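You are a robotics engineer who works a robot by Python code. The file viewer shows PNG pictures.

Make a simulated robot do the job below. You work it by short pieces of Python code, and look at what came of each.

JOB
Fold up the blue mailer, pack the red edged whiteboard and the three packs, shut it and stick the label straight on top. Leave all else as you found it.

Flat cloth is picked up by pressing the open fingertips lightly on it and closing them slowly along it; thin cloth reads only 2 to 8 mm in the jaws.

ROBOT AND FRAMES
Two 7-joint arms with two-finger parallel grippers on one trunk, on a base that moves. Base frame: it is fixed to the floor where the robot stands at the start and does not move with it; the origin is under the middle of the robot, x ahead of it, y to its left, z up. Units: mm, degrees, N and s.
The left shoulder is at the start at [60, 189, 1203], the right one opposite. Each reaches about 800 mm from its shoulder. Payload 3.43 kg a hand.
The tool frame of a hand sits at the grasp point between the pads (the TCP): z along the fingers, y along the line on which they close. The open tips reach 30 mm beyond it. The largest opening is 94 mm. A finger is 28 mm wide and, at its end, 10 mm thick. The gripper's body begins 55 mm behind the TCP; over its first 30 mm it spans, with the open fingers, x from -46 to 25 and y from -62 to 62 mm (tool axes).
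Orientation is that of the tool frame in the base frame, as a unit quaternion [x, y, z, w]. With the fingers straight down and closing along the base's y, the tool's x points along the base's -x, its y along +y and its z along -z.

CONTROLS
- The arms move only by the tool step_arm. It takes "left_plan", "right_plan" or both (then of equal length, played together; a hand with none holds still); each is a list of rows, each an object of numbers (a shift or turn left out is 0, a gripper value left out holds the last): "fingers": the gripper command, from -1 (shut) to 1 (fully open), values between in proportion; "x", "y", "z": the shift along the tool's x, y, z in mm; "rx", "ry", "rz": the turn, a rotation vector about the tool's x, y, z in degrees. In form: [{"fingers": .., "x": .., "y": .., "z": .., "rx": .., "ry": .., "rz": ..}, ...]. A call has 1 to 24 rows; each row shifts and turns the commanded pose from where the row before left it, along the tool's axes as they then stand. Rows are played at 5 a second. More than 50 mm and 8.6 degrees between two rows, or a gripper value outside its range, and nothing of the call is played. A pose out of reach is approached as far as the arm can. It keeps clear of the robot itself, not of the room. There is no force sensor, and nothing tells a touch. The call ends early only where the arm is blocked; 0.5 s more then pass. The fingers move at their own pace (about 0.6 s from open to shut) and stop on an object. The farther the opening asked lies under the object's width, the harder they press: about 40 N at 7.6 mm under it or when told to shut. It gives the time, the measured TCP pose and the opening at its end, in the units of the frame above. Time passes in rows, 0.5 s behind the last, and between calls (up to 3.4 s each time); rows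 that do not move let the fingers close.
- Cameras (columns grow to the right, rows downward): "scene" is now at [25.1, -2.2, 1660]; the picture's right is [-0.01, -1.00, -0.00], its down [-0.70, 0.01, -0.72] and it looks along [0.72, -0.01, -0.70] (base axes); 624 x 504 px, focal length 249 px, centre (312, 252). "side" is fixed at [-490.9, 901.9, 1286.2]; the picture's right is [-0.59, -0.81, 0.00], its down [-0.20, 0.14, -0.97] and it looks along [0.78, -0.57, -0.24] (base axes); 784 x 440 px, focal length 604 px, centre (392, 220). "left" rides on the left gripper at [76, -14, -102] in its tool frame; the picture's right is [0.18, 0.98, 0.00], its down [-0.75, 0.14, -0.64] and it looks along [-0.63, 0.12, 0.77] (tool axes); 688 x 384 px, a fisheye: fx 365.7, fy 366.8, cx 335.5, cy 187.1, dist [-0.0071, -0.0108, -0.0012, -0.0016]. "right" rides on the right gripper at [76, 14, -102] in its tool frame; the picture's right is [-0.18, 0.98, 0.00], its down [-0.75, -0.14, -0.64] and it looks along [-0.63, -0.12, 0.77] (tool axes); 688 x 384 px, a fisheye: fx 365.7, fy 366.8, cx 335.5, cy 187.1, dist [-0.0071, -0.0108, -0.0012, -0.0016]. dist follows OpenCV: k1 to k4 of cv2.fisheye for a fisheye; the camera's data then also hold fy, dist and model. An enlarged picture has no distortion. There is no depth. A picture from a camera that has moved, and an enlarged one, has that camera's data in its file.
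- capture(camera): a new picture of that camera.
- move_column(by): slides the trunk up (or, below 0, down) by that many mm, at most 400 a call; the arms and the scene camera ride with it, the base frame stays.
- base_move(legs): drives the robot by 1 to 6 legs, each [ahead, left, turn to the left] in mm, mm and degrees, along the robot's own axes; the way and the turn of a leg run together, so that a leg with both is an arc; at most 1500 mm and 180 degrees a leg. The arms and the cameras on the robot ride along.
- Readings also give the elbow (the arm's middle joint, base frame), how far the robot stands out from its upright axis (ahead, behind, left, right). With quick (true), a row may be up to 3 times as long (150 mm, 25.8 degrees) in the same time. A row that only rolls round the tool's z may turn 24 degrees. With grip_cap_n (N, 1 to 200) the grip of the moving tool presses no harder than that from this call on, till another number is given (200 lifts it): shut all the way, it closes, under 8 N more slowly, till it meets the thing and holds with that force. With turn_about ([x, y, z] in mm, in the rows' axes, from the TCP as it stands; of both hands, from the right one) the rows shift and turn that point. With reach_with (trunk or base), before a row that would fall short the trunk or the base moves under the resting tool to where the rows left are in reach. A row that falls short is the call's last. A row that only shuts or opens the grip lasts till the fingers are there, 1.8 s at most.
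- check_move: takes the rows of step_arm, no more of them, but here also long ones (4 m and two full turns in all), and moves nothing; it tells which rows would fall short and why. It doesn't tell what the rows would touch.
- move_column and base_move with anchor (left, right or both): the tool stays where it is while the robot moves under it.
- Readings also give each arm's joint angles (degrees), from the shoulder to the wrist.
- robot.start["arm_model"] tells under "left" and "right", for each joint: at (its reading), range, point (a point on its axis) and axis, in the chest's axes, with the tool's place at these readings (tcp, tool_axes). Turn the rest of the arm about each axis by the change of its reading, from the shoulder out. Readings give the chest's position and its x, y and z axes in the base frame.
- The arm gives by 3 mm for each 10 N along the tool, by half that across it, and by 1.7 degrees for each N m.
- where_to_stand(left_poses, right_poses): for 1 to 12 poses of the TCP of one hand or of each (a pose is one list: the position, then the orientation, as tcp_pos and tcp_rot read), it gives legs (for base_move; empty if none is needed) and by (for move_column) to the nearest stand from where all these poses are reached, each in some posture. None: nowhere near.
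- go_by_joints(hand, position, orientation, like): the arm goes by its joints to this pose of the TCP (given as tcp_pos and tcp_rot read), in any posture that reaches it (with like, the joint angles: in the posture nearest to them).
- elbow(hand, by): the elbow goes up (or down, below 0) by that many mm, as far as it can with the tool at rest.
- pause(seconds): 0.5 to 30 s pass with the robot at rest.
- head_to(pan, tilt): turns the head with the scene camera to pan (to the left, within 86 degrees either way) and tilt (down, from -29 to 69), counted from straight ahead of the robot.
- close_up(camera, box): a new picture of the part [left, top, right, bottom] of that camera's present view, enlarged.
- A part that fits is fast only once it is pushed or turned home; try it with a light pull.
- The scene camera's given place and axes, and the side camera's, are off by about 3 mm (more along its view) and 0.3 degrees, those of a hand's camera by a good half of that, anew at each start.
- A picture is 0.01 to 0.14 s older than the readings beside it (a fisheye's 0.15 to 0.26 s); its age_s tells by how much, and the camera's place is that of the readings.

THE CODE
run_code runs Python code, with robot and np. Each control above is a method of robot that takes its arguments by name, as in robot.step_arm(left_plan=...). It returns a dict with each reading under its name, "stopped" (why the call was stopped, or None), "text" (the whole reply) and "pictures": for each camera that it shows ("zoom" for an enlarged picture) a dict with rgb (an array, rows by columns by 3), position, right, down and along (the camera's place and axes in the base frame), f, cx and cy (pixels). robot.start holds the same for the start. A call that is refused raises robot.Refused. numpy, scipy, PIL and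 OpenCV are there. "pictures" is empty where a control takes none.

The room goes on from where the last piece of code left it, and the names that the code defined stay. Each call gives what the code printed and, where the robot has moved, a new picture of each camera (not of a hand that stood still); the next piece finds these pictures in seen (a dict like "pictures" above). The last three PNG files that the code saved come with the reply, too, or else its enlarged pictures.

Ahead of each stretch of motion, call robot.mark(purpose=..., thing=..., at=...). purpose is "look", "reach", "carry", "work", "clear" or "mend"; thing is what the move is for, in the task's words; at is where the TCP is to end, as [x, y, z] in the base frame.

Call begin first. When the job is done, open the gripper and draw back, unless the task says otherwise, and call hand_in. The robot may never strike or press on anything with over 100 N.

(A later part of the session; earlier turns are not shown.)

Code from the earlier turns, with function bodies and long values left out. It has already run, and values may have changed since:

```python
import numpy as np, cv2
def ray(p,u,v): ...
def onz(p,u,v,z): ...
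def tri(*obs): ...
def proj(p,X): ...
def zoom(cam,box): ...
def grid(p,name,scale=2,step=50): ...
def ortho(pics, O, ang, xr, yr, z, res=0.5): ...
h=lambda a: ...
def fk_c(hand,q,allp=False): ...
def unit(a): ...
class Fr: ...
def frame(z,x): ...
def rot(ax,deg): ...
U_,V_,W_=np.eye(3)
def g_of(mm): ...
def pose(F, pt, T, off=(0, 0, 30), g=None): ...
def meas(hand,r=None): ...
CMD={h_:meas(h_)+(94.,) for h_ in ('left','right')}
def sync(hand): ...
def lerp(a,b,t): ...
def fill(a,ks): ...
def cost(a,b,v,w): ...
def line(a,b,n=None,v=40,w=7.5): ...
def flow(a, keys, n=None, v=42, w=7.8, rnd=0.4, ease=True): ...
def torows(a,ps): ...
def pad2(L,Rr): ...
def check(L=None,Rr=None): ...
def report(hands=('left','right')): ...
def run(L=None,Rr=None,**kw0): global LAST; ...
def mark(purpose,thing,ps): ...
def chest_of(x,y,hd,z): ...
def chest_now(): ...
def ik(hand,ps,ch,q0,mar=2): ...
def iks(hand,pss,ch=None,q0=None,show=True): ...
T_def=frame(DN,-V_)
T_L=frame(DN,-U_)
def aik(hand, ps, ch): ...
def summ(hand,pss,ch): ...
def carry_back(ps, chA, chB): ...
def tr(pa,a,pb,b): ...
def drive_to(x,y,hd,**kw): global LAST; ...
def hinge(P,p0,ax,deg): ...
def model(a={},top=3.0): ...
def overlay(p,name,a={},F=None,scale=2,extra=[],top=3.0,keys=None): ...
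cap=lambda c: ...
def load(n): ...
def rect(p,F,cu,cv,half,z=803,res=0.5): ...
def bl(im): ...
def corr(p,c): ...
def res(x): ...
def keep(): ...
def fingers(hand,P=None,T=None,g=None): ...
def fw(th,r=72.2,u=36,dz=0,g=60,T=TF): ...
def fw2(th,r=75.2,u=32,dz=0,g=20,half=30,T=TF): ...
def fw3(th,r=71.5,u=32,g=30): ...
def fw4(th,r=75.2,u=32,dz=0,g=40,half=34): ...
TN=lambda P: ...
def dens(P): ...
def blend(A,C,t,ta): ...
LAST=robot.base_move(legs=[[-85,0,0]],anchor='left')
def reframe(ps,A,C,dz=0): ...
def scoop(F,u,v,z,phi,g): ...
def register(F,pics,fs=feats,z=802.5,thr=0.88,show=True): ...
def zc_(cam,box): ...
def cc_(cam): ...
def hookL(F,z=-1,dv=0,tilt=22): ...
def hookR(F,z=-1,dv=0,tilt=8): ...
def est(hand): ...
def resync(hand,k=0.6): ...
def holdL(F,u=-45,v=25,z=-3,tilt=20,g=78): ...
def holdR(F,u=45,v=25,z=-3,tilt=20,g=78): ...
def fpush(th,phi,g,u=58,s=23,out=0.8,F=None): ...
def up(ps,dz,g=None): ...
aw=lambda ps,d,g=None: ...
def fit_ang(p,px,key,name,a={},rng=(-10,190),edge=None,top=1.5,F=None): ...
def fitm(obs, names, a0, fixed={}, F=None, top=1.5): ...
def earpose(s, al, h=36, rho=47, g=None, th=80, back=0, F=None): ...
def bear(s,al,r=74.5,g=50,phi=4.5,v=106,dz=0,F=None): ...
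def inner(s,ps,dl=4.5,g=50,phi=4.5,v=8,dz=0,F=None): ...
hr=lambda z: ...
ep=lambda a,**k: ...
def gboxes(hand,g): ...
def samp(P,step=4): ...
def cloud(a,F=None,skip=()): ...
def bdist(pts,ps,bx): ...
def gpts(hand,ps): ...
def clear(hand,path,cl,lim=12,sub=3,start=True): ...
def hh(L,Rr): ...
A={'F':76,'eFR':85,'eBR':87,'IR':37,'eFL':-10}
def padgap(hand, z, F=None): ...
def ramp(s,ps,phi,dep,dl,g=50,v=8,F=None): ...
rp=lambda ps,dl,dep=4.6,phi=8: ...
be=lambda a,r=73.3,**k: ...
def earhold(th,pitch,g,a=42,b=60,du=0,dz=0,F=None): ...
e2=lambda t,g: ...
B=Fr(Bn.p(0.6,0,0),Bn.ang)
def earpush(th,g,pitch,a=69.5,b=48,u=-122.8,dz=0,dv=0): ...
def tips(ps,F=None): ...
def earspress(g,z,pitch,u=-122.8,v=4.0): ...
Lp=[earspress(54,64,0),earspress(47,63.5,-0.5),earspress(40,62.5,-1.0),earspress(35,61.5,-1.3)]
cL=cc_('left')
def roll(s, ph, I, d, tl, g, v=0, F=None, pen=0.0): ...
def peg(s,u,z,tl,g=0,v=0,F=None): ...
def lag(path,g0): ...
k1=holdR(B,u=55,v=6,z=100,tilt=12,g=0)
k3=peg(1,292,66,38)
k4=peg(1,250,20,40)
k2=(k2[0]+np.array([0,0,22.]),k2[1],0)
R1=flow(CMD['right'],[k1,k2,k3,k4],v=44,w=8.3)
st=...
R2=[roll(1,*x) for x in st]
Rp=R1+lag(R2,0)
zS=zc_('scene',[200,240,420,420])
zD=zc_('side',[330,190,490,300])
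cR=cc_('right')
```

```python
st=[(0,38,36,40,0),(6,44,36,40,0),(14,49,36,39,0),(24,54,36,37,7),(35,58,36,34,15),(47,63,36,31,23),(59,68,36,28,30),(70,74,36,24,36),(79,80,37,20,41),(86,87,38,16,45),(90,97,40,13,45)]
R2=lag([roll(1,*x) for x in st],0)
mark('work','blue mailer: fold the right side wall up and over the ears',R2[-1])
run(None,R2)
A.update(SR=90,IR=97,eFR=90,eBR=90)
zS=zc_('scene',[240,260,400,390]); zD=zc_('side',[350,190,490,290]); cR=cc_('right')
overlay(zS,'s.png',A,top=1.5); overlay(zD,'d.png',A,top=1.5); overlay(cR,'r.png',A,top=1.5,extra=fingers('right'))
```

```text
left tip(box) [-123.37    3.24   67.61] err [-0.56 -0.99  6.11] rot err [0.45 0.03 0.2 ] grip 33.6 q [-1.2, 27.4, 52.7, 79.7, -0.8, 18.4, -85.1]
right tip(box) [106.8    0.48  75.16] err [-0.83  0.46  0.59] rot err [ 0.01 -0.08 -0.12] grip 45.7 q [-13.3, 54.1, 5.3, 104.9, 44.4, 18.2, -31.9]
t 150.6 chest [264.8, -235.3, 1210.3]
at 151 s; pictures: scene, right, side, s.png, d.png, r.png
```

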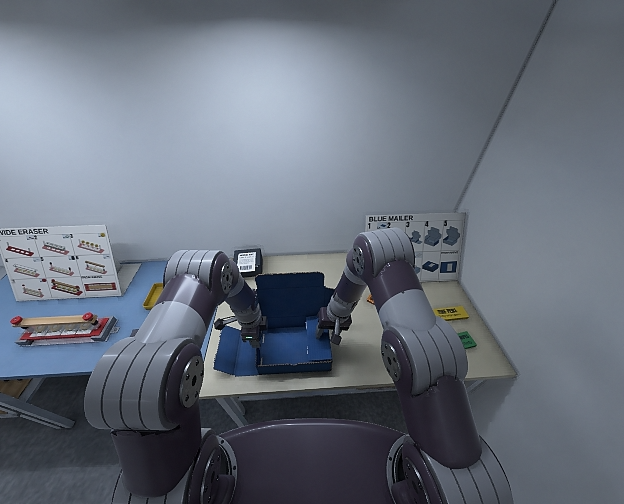

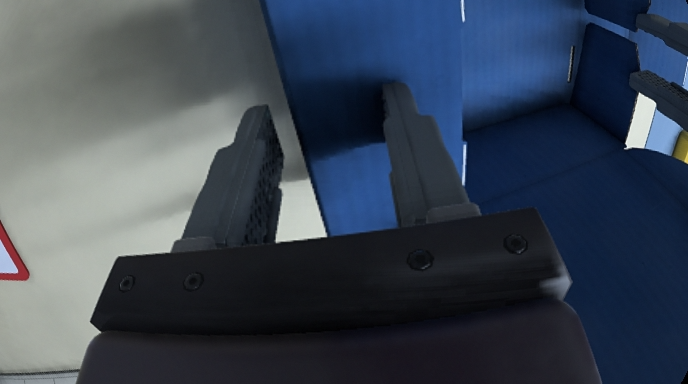

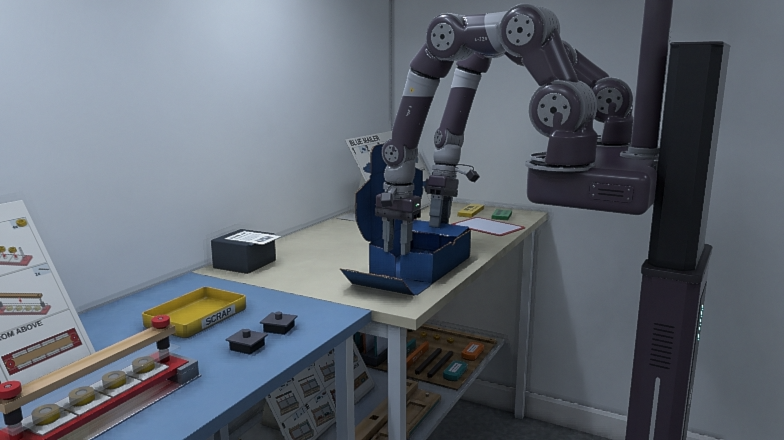

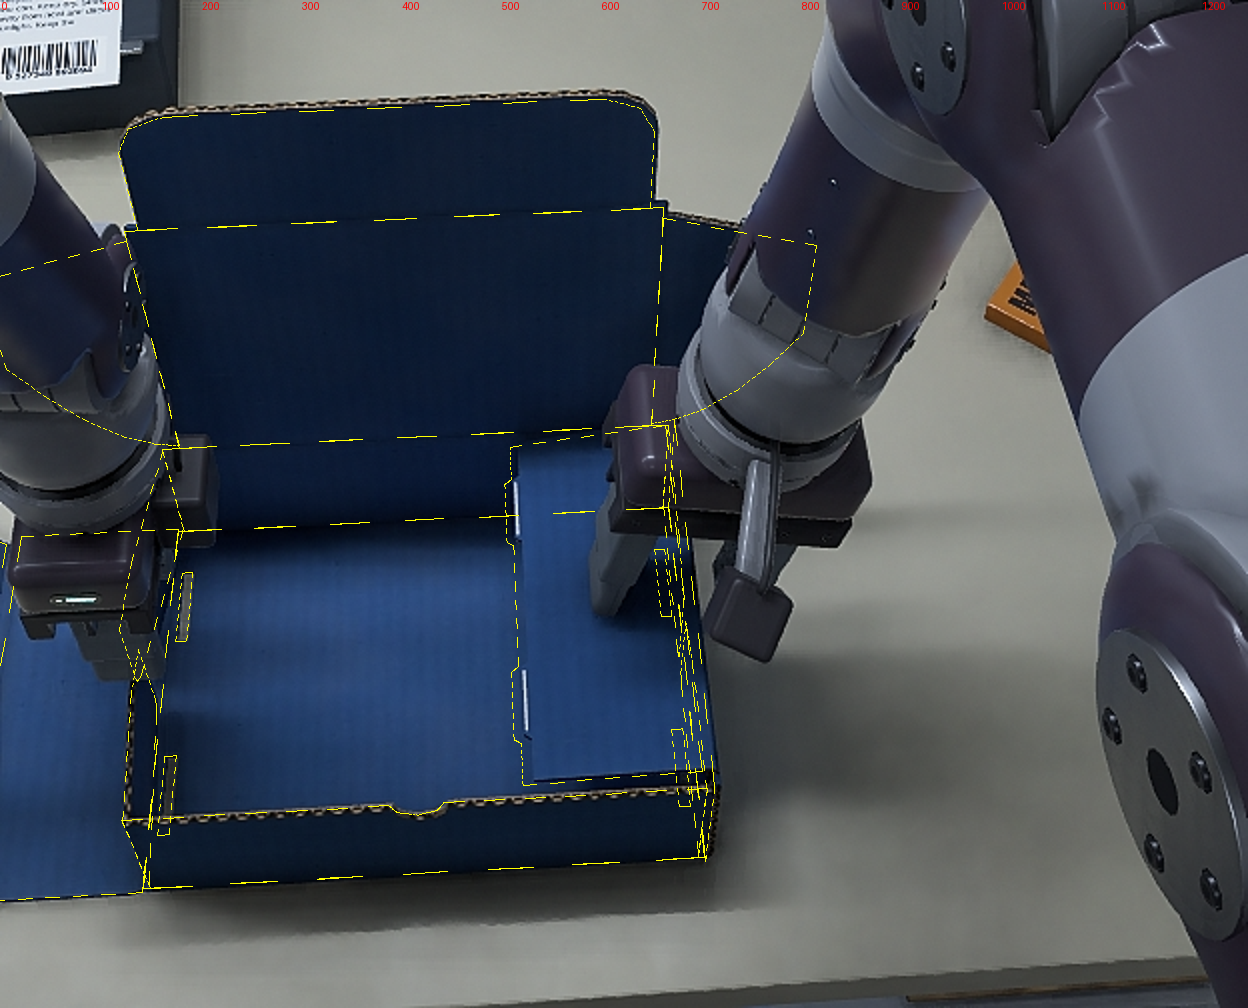

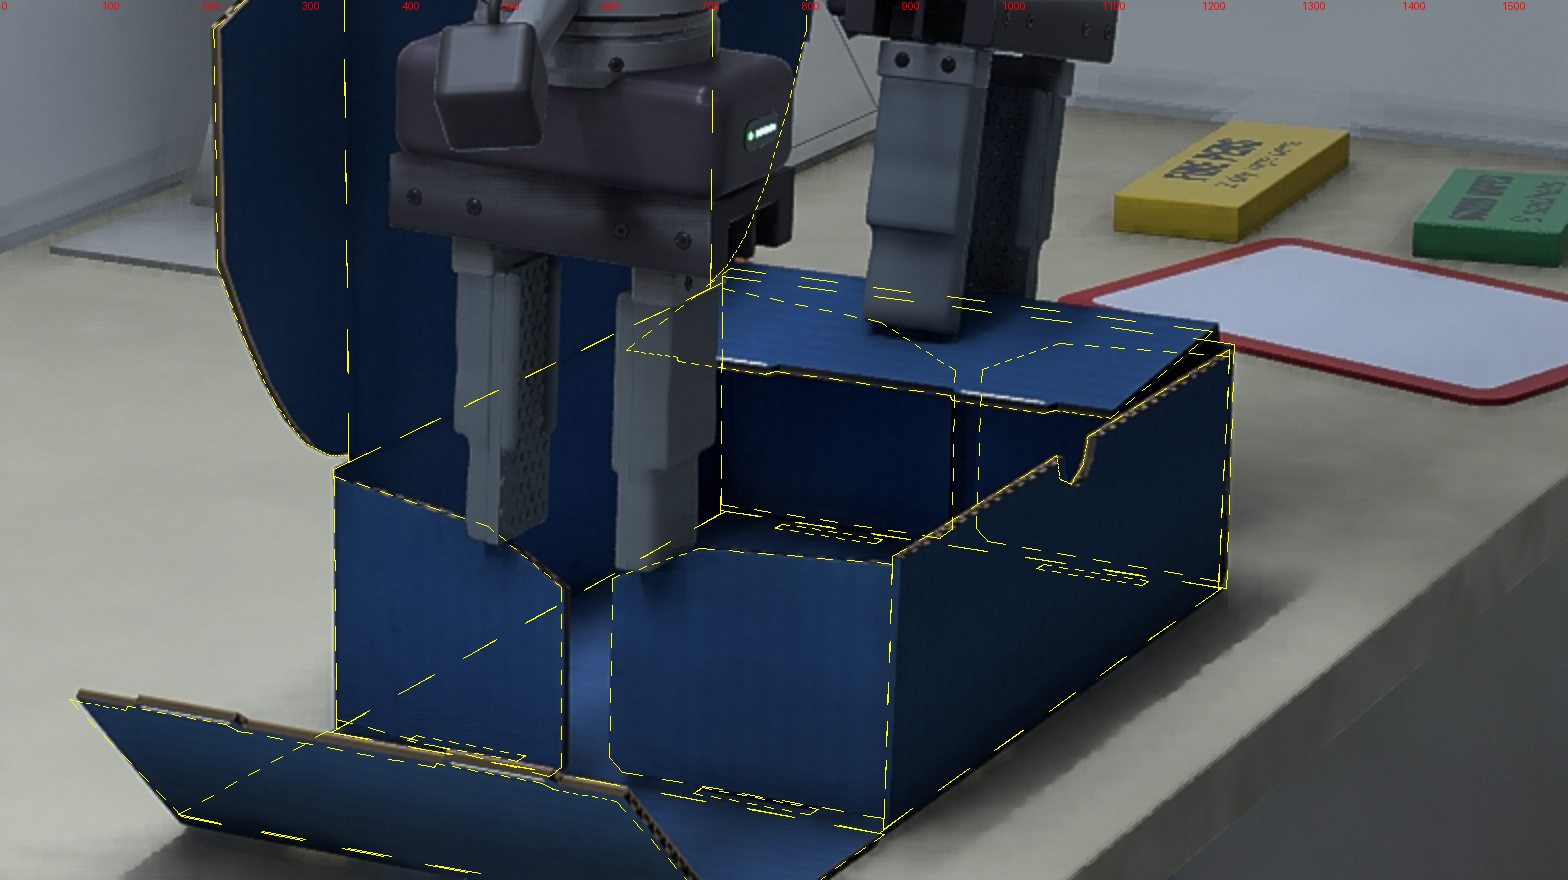

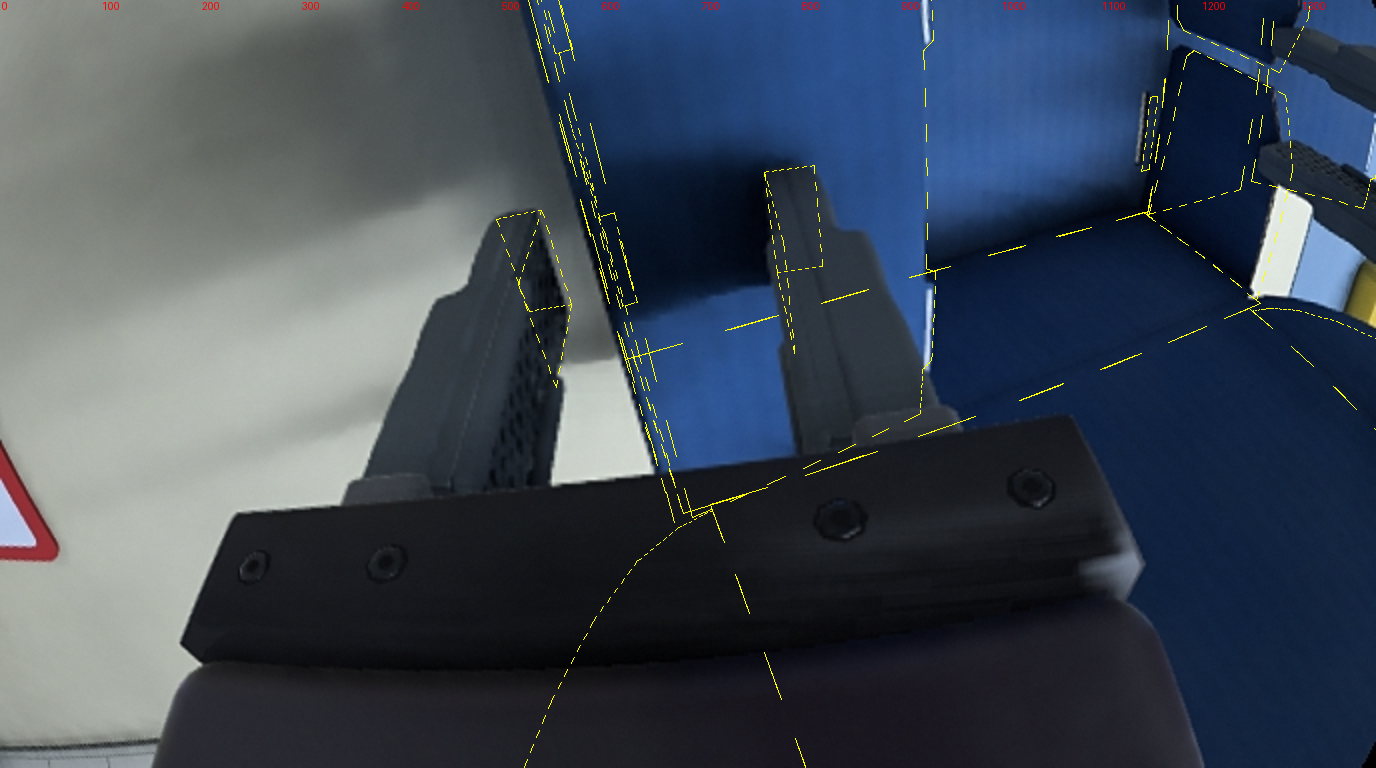

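```python
def astr(s,uo,z,g,tl=0,v=0,F=None): return pose(F or B,(s*uo,v,z),rot(V_,s*tl)@T_def,off=(0,-s*g/2,30),g=g)
st=[(125.5,66,43,10),(123.8,56,41,6),(123,44,39,2),(122.8,31,32,0),(122.6,24,25,0),(122.4,22,18,0),(122.3,21,12,0),(122.3,20.5,9.5,0)]
R3=lag([astr(1,*x) for x in st],45)
R3.append((R3[-1][0],R3[-1][1],0))
for p in R3: print(tips(p),p[2])
mark('work','blue mailer: press the right inner wall out against the ears',R3[-1])
run(None,R3)
print(LAST['text'])
A.update(IR=180)
zS=zc_('scene',[240,260,400,390]); zD=zc_('side',[380,205,480,275]); cR=cc_('right')
overlay(zS,'s.png',A,top=1.5); overlay(zD,'d.png',A,top=1.5,keys=['SR','F']); overlay(cR,'r.png',A,top=1.5,keys=['SR'])
```

```text
[array([82.2, -0. , 73.6]), array([126.5,   0. ,  65.8])] 45
[array([82. , -0. , 60.4]), array([124.8,  -0. ,  55.9])] 43
[array([83. ,  0. , 45.4]), array([124.,  -0.,  44.])] 41
[array([87.3, -0. , 31. ]), array([126.3,   0. ,  31. ])] 39
[array([94.1, -0. , 24. ]), array([126.1,   0. ,  24. ])] 32
[array([100.9,   0. ,  22. ]), array([125.9,   0. ,  22. ])] 25
[array([107.3,   0. ,  21. ]), array([125.3,  -0. ,  21. ])] 18
[array([111.6,   0. ,  20.5]), array([123.6,   0. ,  20.5])] 12
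[array([117.6,   0. ,  20.5]), array([117.6,   0. ,  20.5])] 0
STOPPED stopped in row 6 (left hand): the arm was blocked; the commanded pose is now the measured one time_s: 152.1
left_tcp_pos: [593.8, 95.9, 898.9]
left_tcp_rot: [0.537, 0.843, 0.013, 0.008]
left_grip_width: 35.2
left_joint angles: [-1.3, 26.9, 52.7, 80.1, -0.9, 18.6, -85.0]
left_elbow: [470.1, 45.2, 1345.7]
right_tcp_pos: [688.2, -113.2, 859.8]
right_tcp_rot: [-0.215, 0.977, 0.002, -0.001]
right_grip_width: 25.5
right_joint angles: [-20.4, 64.0, -0.4, 101.9, 1.3, 14.3, 16.4]
right_elbow: [613.6, -184.1, 1319.2]
right joints allow a turn about the tool's z of: [150.0, -190.0]
trunk travel left (down, up): [-783.0, 207.0]
robot x, y, heading: [263.6, -237.1, 22.0]
stands out: [488.0, 253.0, 285.0, 273.0]
chest position: [266.9, -233.7, 1210.5]
chest axes: [[0.9266, 0.3761, -0.0022], [-0.3761, 0.9266, -0.0005], [0.0018, 0.0013, 1.0]]
head pan, tilt: [-0.5, 44.0]
stopped in row 6 (left hand): the arm was blocked; the commanded pose is now the measured one
left tip(box) [-123.34    5.21   68.91] err [-0.53  0.98  7.41] rot err [0.45 0.03 0.14] grip 35.2 q [-1.3, 26.9, 52.7, 80.1, -0.9, 18.6, -85.0]
right tip(box) [105.95   2.    29.8 ] err [-11.47   2.03   9.3 ] rot err [-0.06  0.25 -0.04] grip 25.5 q [-20.4, 64.0, -0.4, 101.9, 1.3, 14.3, 16.4]
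time_s: 152.1
left_tcp_pos: [593.8, 95.9, 898.9]
left_tcp_rot: [0.537, 0.843, 0.013, 0.008]
left_grip_width: 35.2
left_joint angles: [-1.3, 26.9, 52.7, 80.1, -0.9, 18.6, -85.0]
left_elbow: [470.1, 45.2, 1345.7]
right_tcp_pos: [688.2, -113.2, 859.8]
right_tcp_rot: [-0.215, 0.977, 0.002, -0.001]
right_grip_width: 25.5
right_joint angles: [-20.4, 64.0, -0.4, 101.9, 1.3, 14.3, 16.4]
right_elbow: [613.6, -184.1, 1319.2]
right joints allow a turn about the tool's z of: [150.0, -190.0]
trunk travel left (down, up): [-783.0, 207.0]
robot x, y, heading: [263.6, -237.1, 22.0]
stands out: [488.0, 253.0, 285.0, 273.0]
chest position: [266.9, -233.7, 1210.5]
chest axes: [[0.9266, 0.3761, -0.0022], [-0.3761, 0.9266, -0.0005], [0.0018, 0.0013, 1.0]]
head pan, tilt: [-0.5, 44.0]
stopped in row 6 (left hand): the arm was blocked; the commanded pose is now the measured one
at 152 s; pictures: scene, right, side, s.png, d.png, r.png
```

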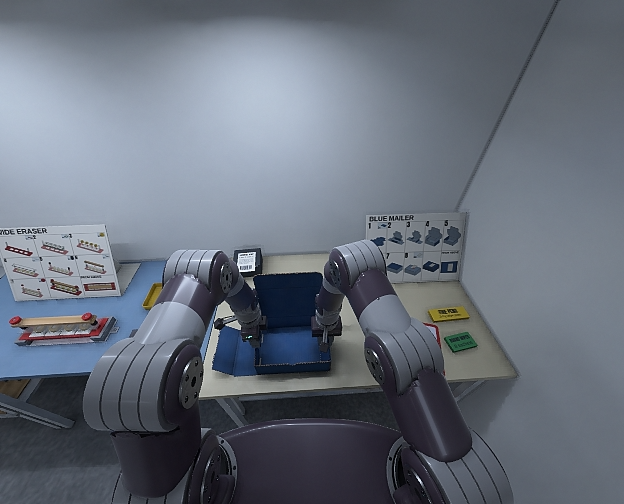

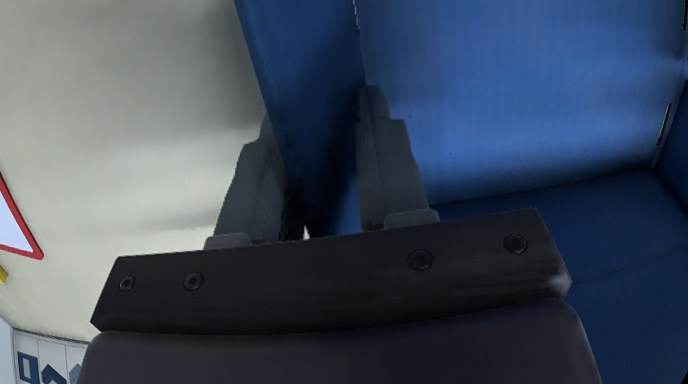

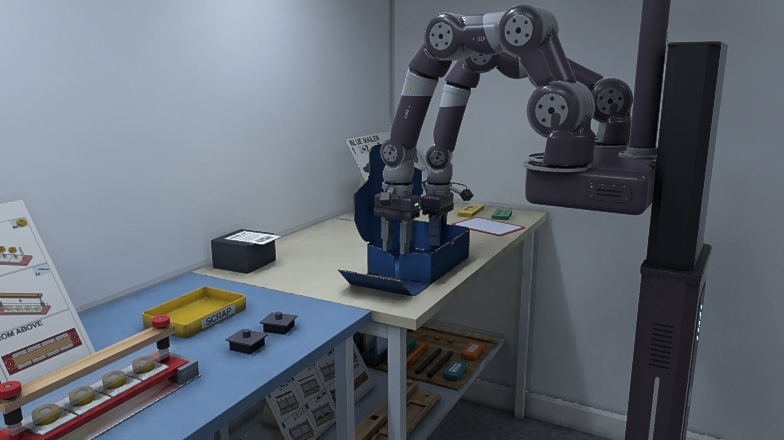

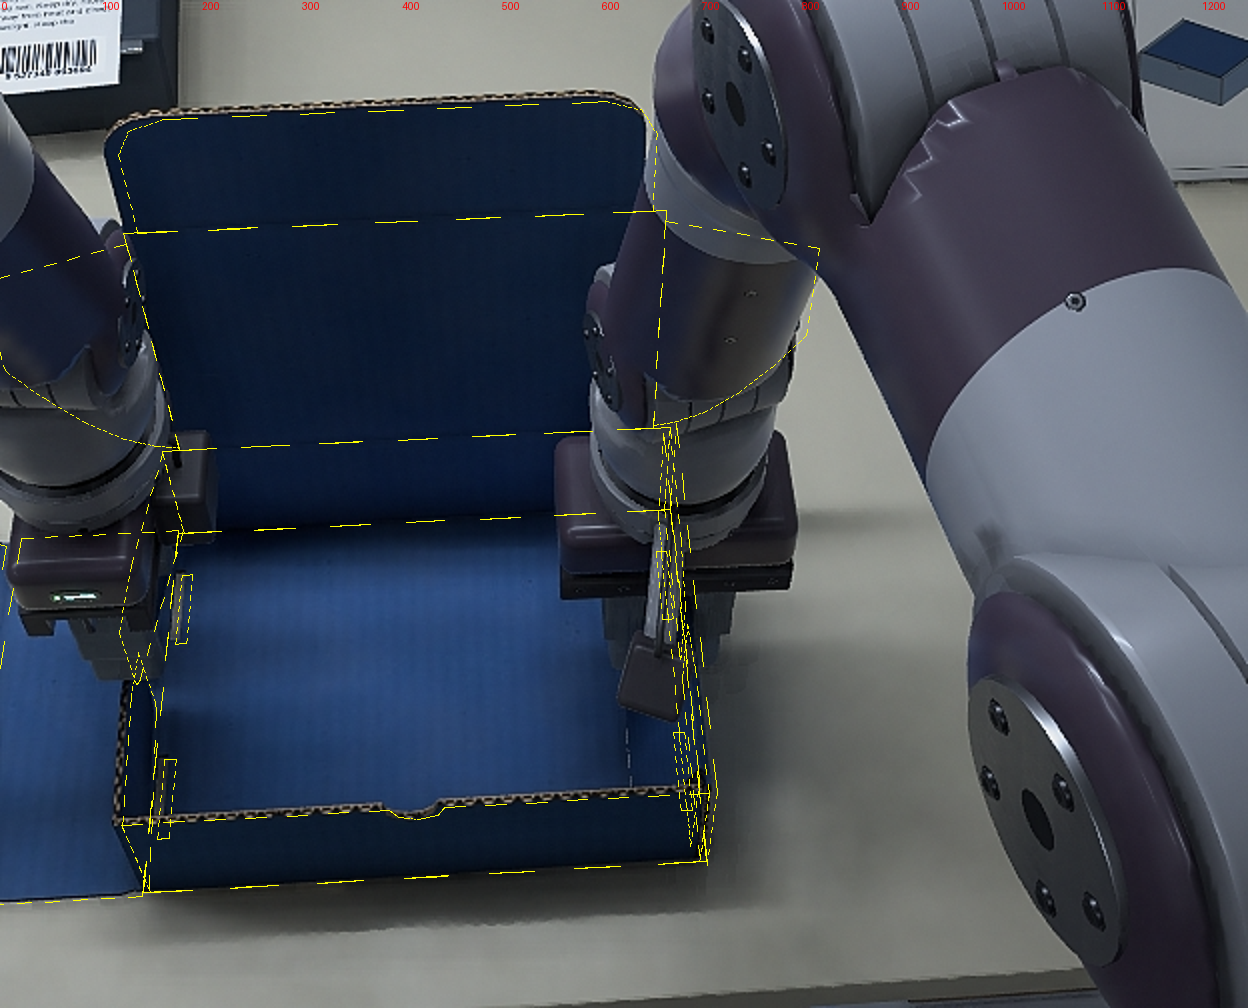

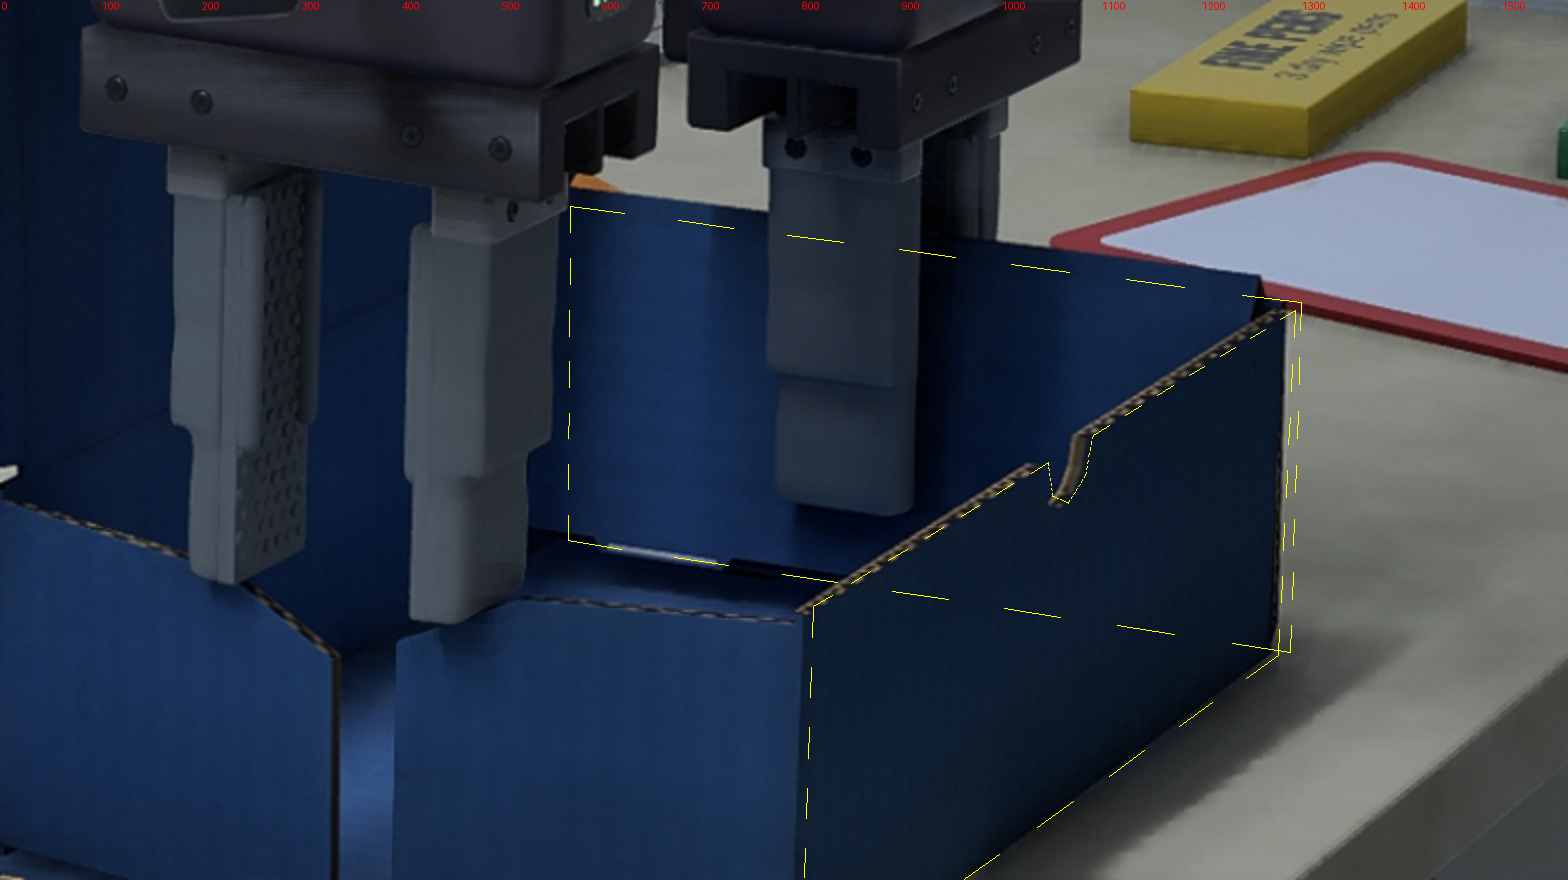

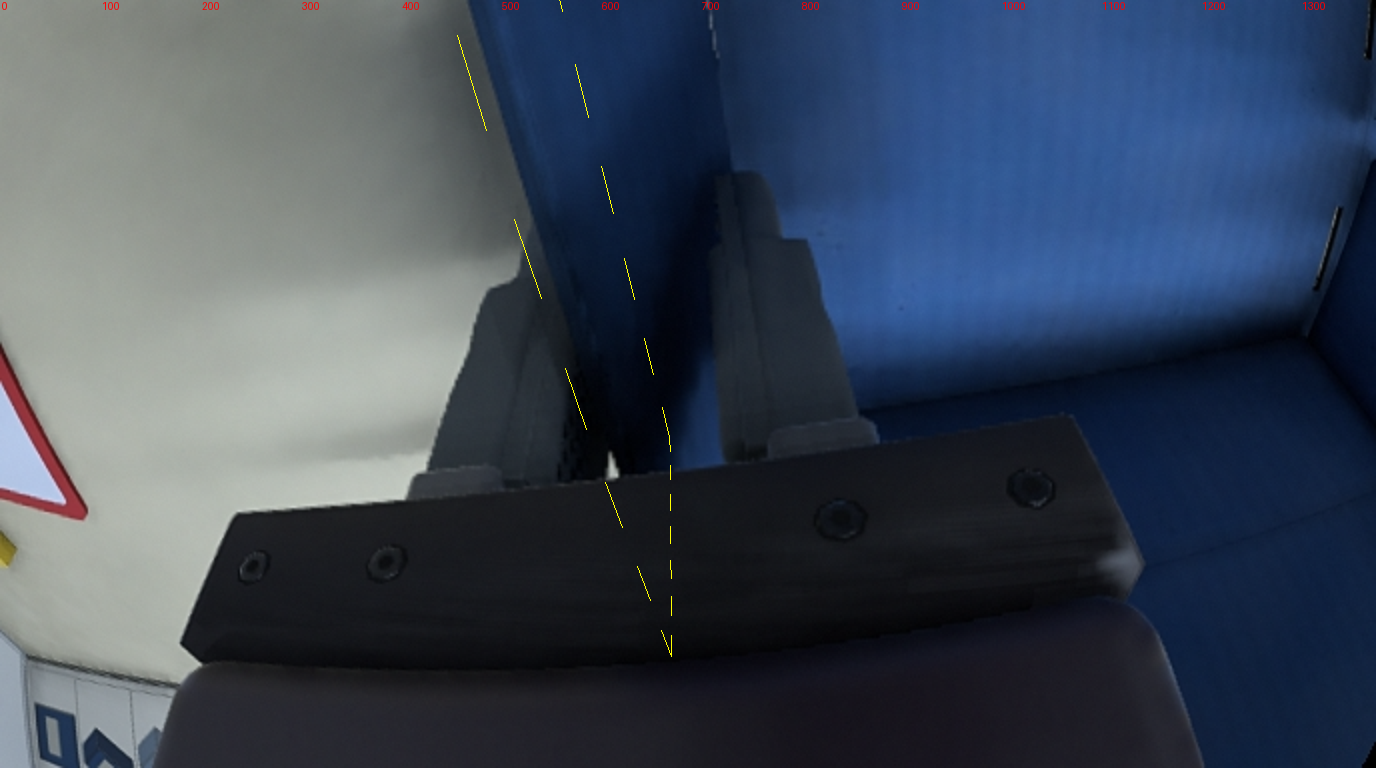

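```python
sync('left');sync('right')
CMD['left']=(CMD['left'][0],CMD['left'][1],35);CMD['right']=(CMD['right'][0],CMD['right'][1],25)
cen=lambda s,u,z,g,v=0,F=None:pose(F or B,(s*u,v,z),T_def,off=(0,0,30),g=g)
R4=[cen(1,109.5,27,25,1),cen(1,112.5,24.5,20,1),cen(1,115.2,22.5,14,1),cen(1,116.8,21.5,8,1),cen(1,116.8,21.5,0,1)]
mark('work','blue mailer: press the right inner wall out against the ears',R4[-1])
run(None,R4)
print(LAST['text'][-400:])
zS=zc_('scene',[240,260,400,390]); zD=zc_('side',[380,205,480,275]); cR=cc_('right')
overlay(zS,'s.png',A,top=1.5); overlay(zD,'d.png',A,top=1.5,keys=['SR','F']); overlay(cR,'r.png',A,top=1.5,keys=['SR'])
```

```text
left tip(box) [-124.22    3.76   69.11] err [-0.85 -1.37  0.2 ] rot err [-0.16  0.03  0.16] grip 34.3 q [-1.2, 27.2, 52.6, 79.8, -0.7, 18.7, -85.1]
right tip(box) [115.71   1.3   26.6 ] err [-1.03  0.29  5.1 ] rot err [0.02 0.11 0.09] grip 13.1 q [-19.1, 64.5, 0.0, 101.7, 0.7, 13.7, 15.6]
t 153.4 chest [263.5, -233.6, 1211.7]
7, 15.6]
right_elbow: [620.5, -188.4, 1316.0]
right joints allow a turn about the tool's z of: [150.0, -190.0]
trunk travel left (down, up): [-783.0, 207.0]
robot x, y, heading: [263.5, -237.2, 22.0]
stands out: [487.0, 253.0, 286.0, 271.0]
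chest position: [263.5, -233.6, 1211.7]
chest axes: [[0.9265, 0.3763, -0.0008], [-0.3763, 0.9265, -0.0011], [0.0003, 0.0014, 1.0]]
head pan, tilt: [-0.5, 44.0]
at 155 s; pictures: scene, right, side, s.png, d.png, r.png
```

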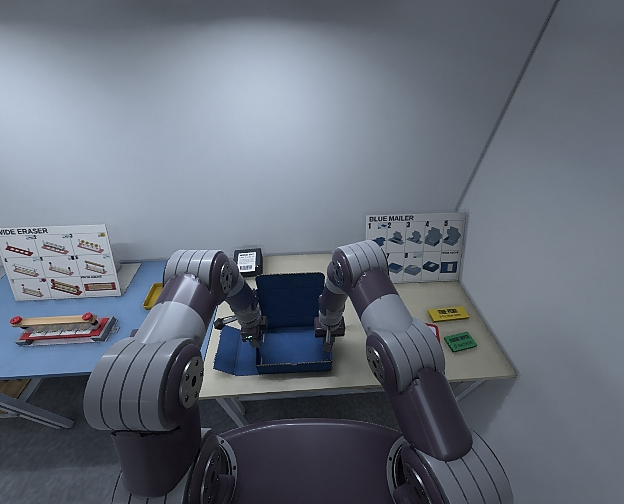

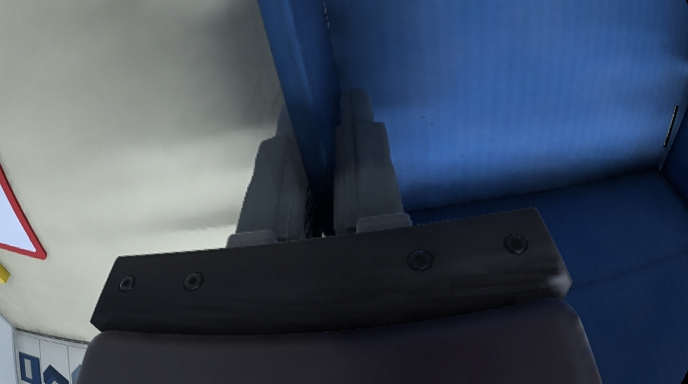

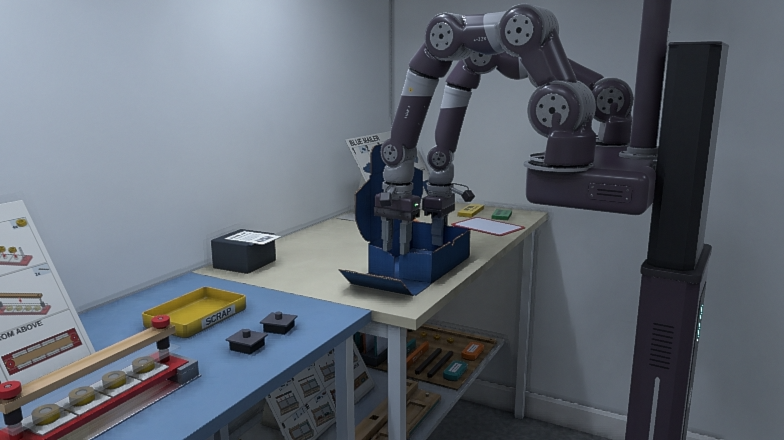

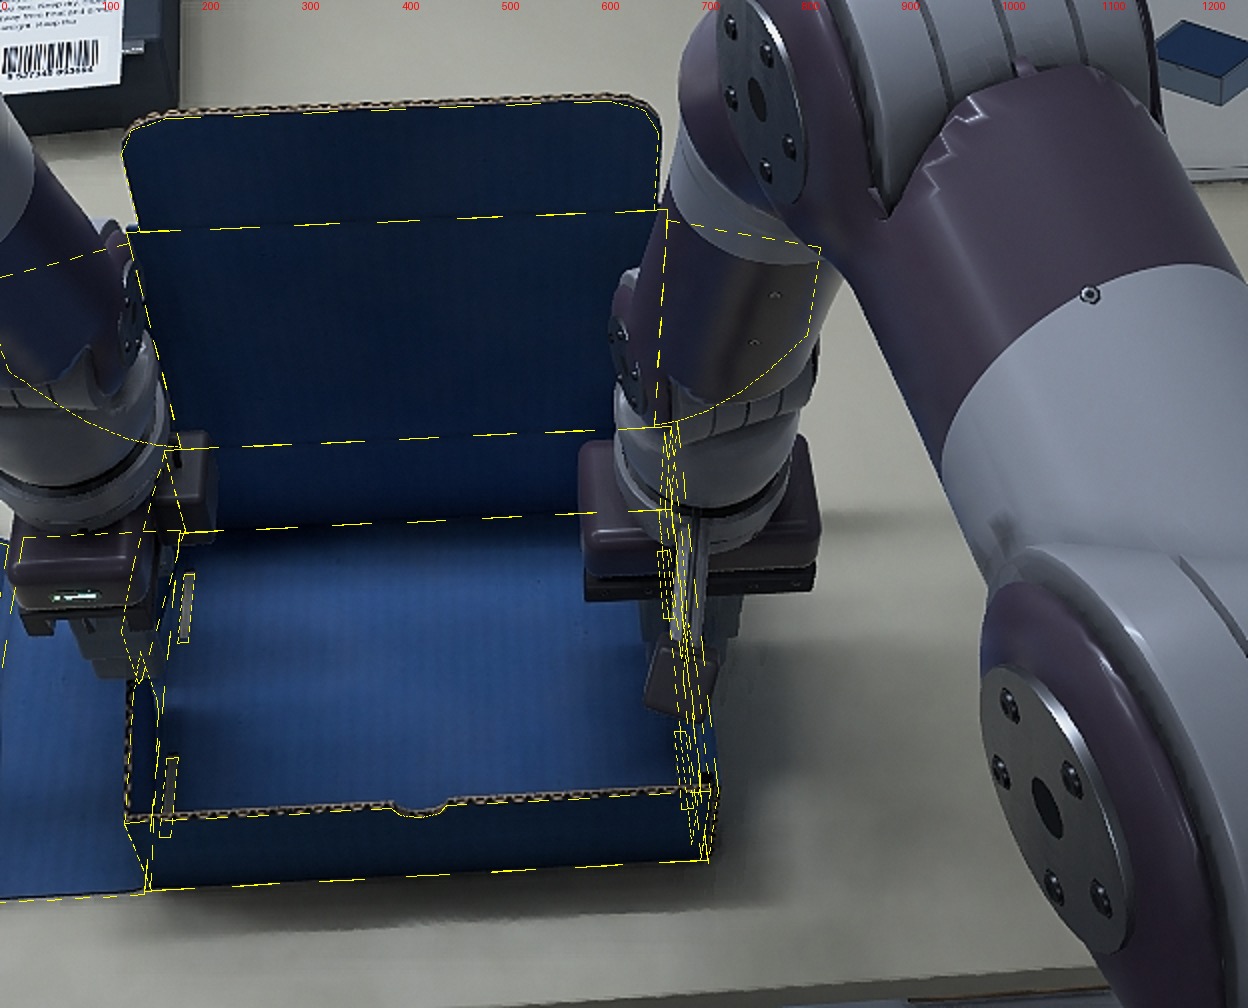

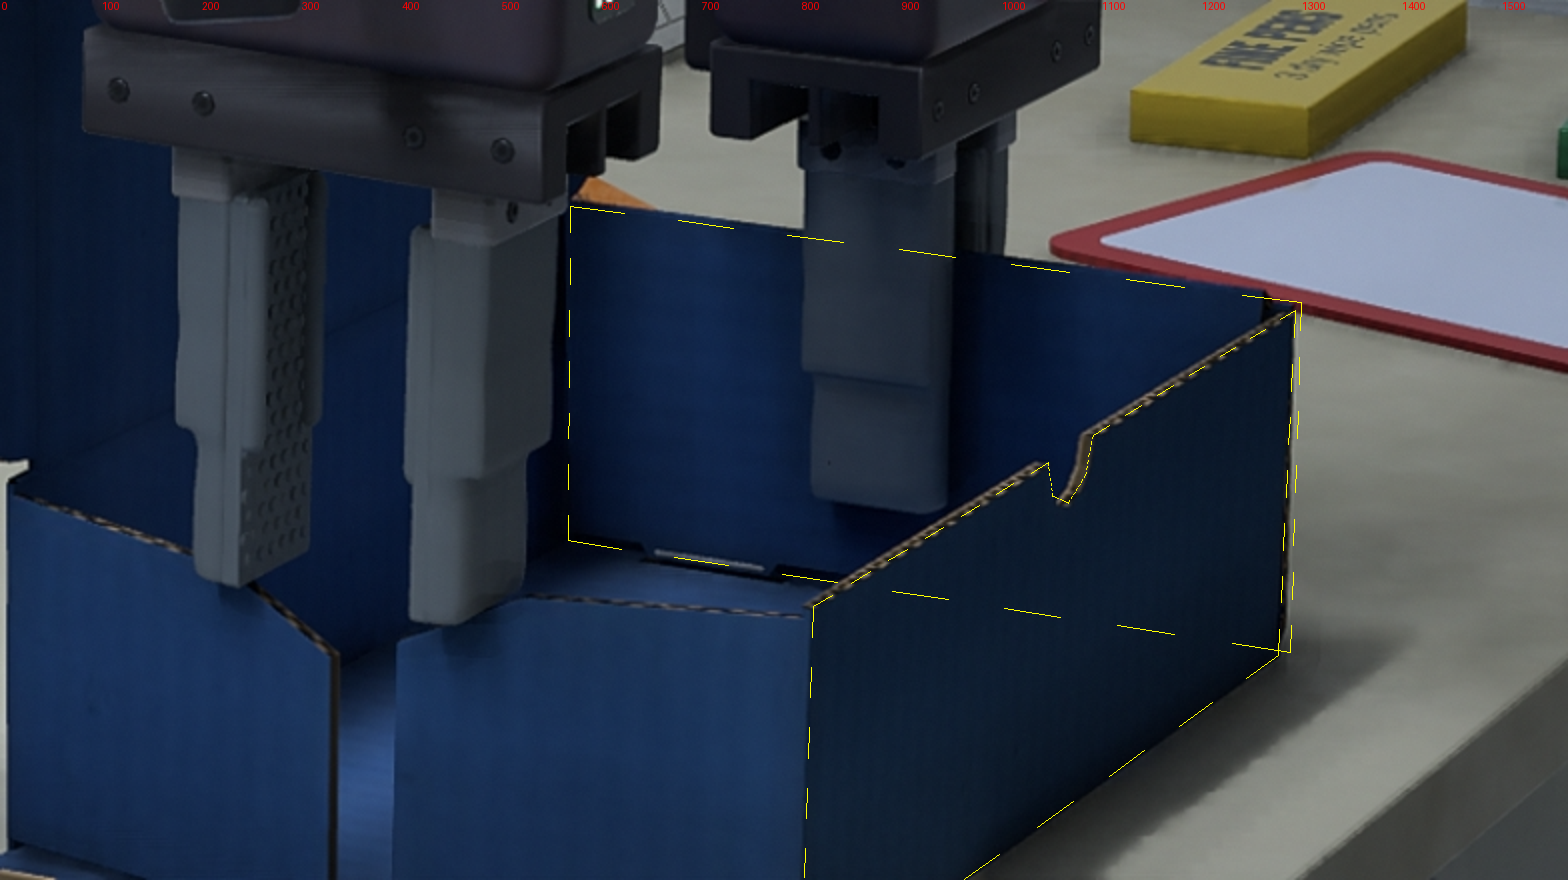

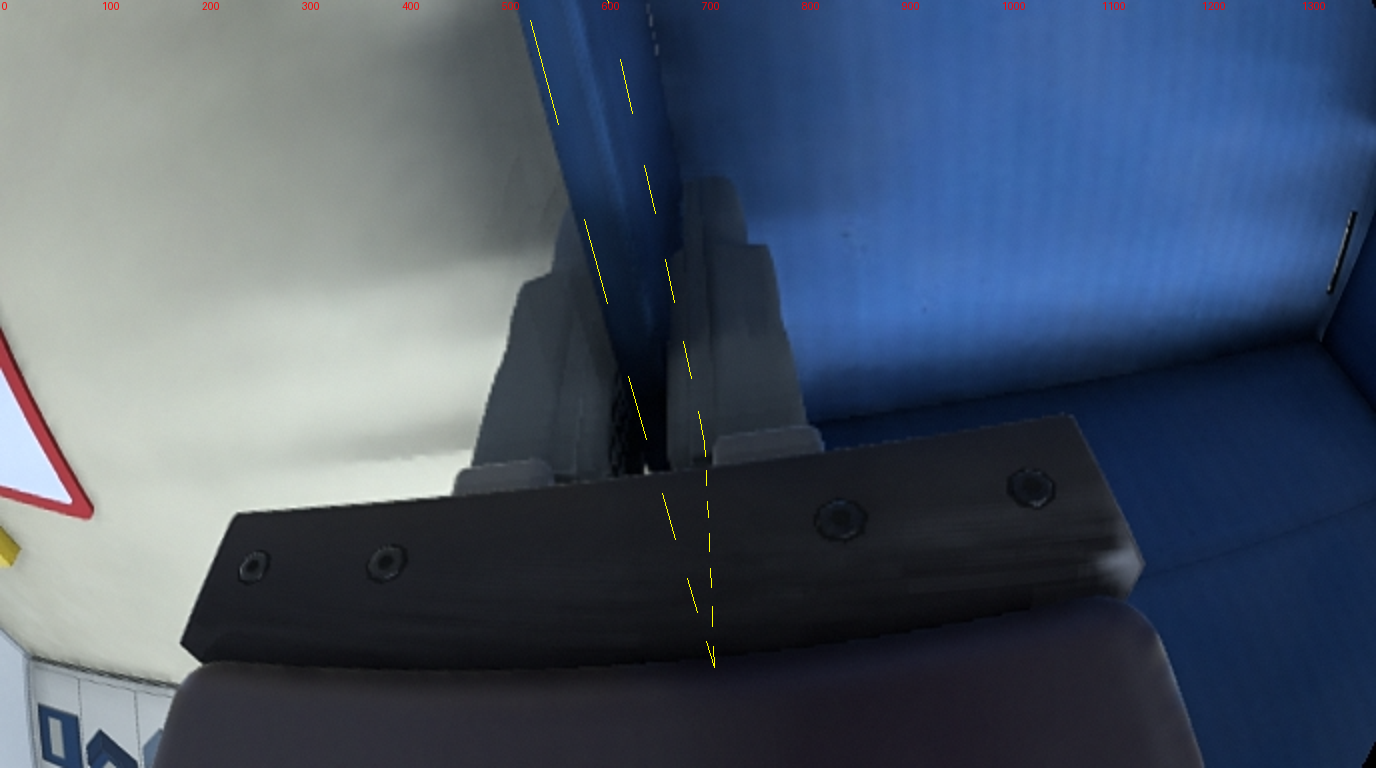

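```python
print(LAST['text'][:900]); print([k for k in LAST.keys()])
z1=zc_('side',[412,242,442,262]); overlay(z1,'d.png',dict(A,IR=174),top=1.5,keys=['slotRa','slotRb','IR'])
z2=zc_('right',[280,0,400,67]); overlay(z2,'r.png',dict(A,IR=174),top=1.5,keys=['slotRa','slotRb','IR'])
z3=zc_('scene',[315,335,345,375]); overlay(z3,'s.png',dict(A,IR=174),top=1.5,keys=['slotRa','slotRb','IR'])
```

```text
time_s: 153.4
left_tcp_pos: [592.2, 96.1, 899.1]
left_tcp_rot: [0.536, 0.844, 0.012, 0.007]
left_grip_width: 34.3
left_joint angles: [-1.2, 27.2, 52.6, 79.8, -0.7, 18.7, -85.1]
left_elbow: [470.2, 47.1, 1346.0]
right_tcp_pos: [691.6, -122.3, 856.6]
right_tcp_rot: [-0.216, 0.976, 0.001, 0.0]
right_grip_width: 13.1
right_joint angles: [-19.1, 64.5, 0.0, 101.7, 0.7, 13.7, 15.6]
right_elbow: [620.5, -188.4, 1316.0]
right joints allow a turn about the tool's z of: [150.0, -190.0]
trunk travel left (down, up): [-783.0, 207.0]
robot x, y, heading: [263.5, -237.2, 22.0]
stands out: [487.0, 253.0, 286.0, 271.0]
chest position: [263.5, -233.6, 1211.7]
chest axes: [[0.9265, 0.3763, -0.0008], [-0.3763, 0.9265, -0.0011], [0.0003, 0.0014, 1.0]]
head pan, tilt: [-0.5, 44.0]
['stopped', 'text', 'time_s', 'left_tcp_pos', 'left_tcp_rot', 'left_grip_width', 'left_joint angles', 'left_elbow', 'right_tcp_pos', 'right_tcp_rot', 'right_grip_width', 'right_joint angles', 'right_elbow', "right joints allow a turn about the tool's z of", 'trunk travel left (down, up)', 'robot x, y, heading', 'stands out', 'chest position', 'chest axes', 'head pan, tilt', 'pictures']
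at 155 s; pictures: d.png, r.png, s.png
```

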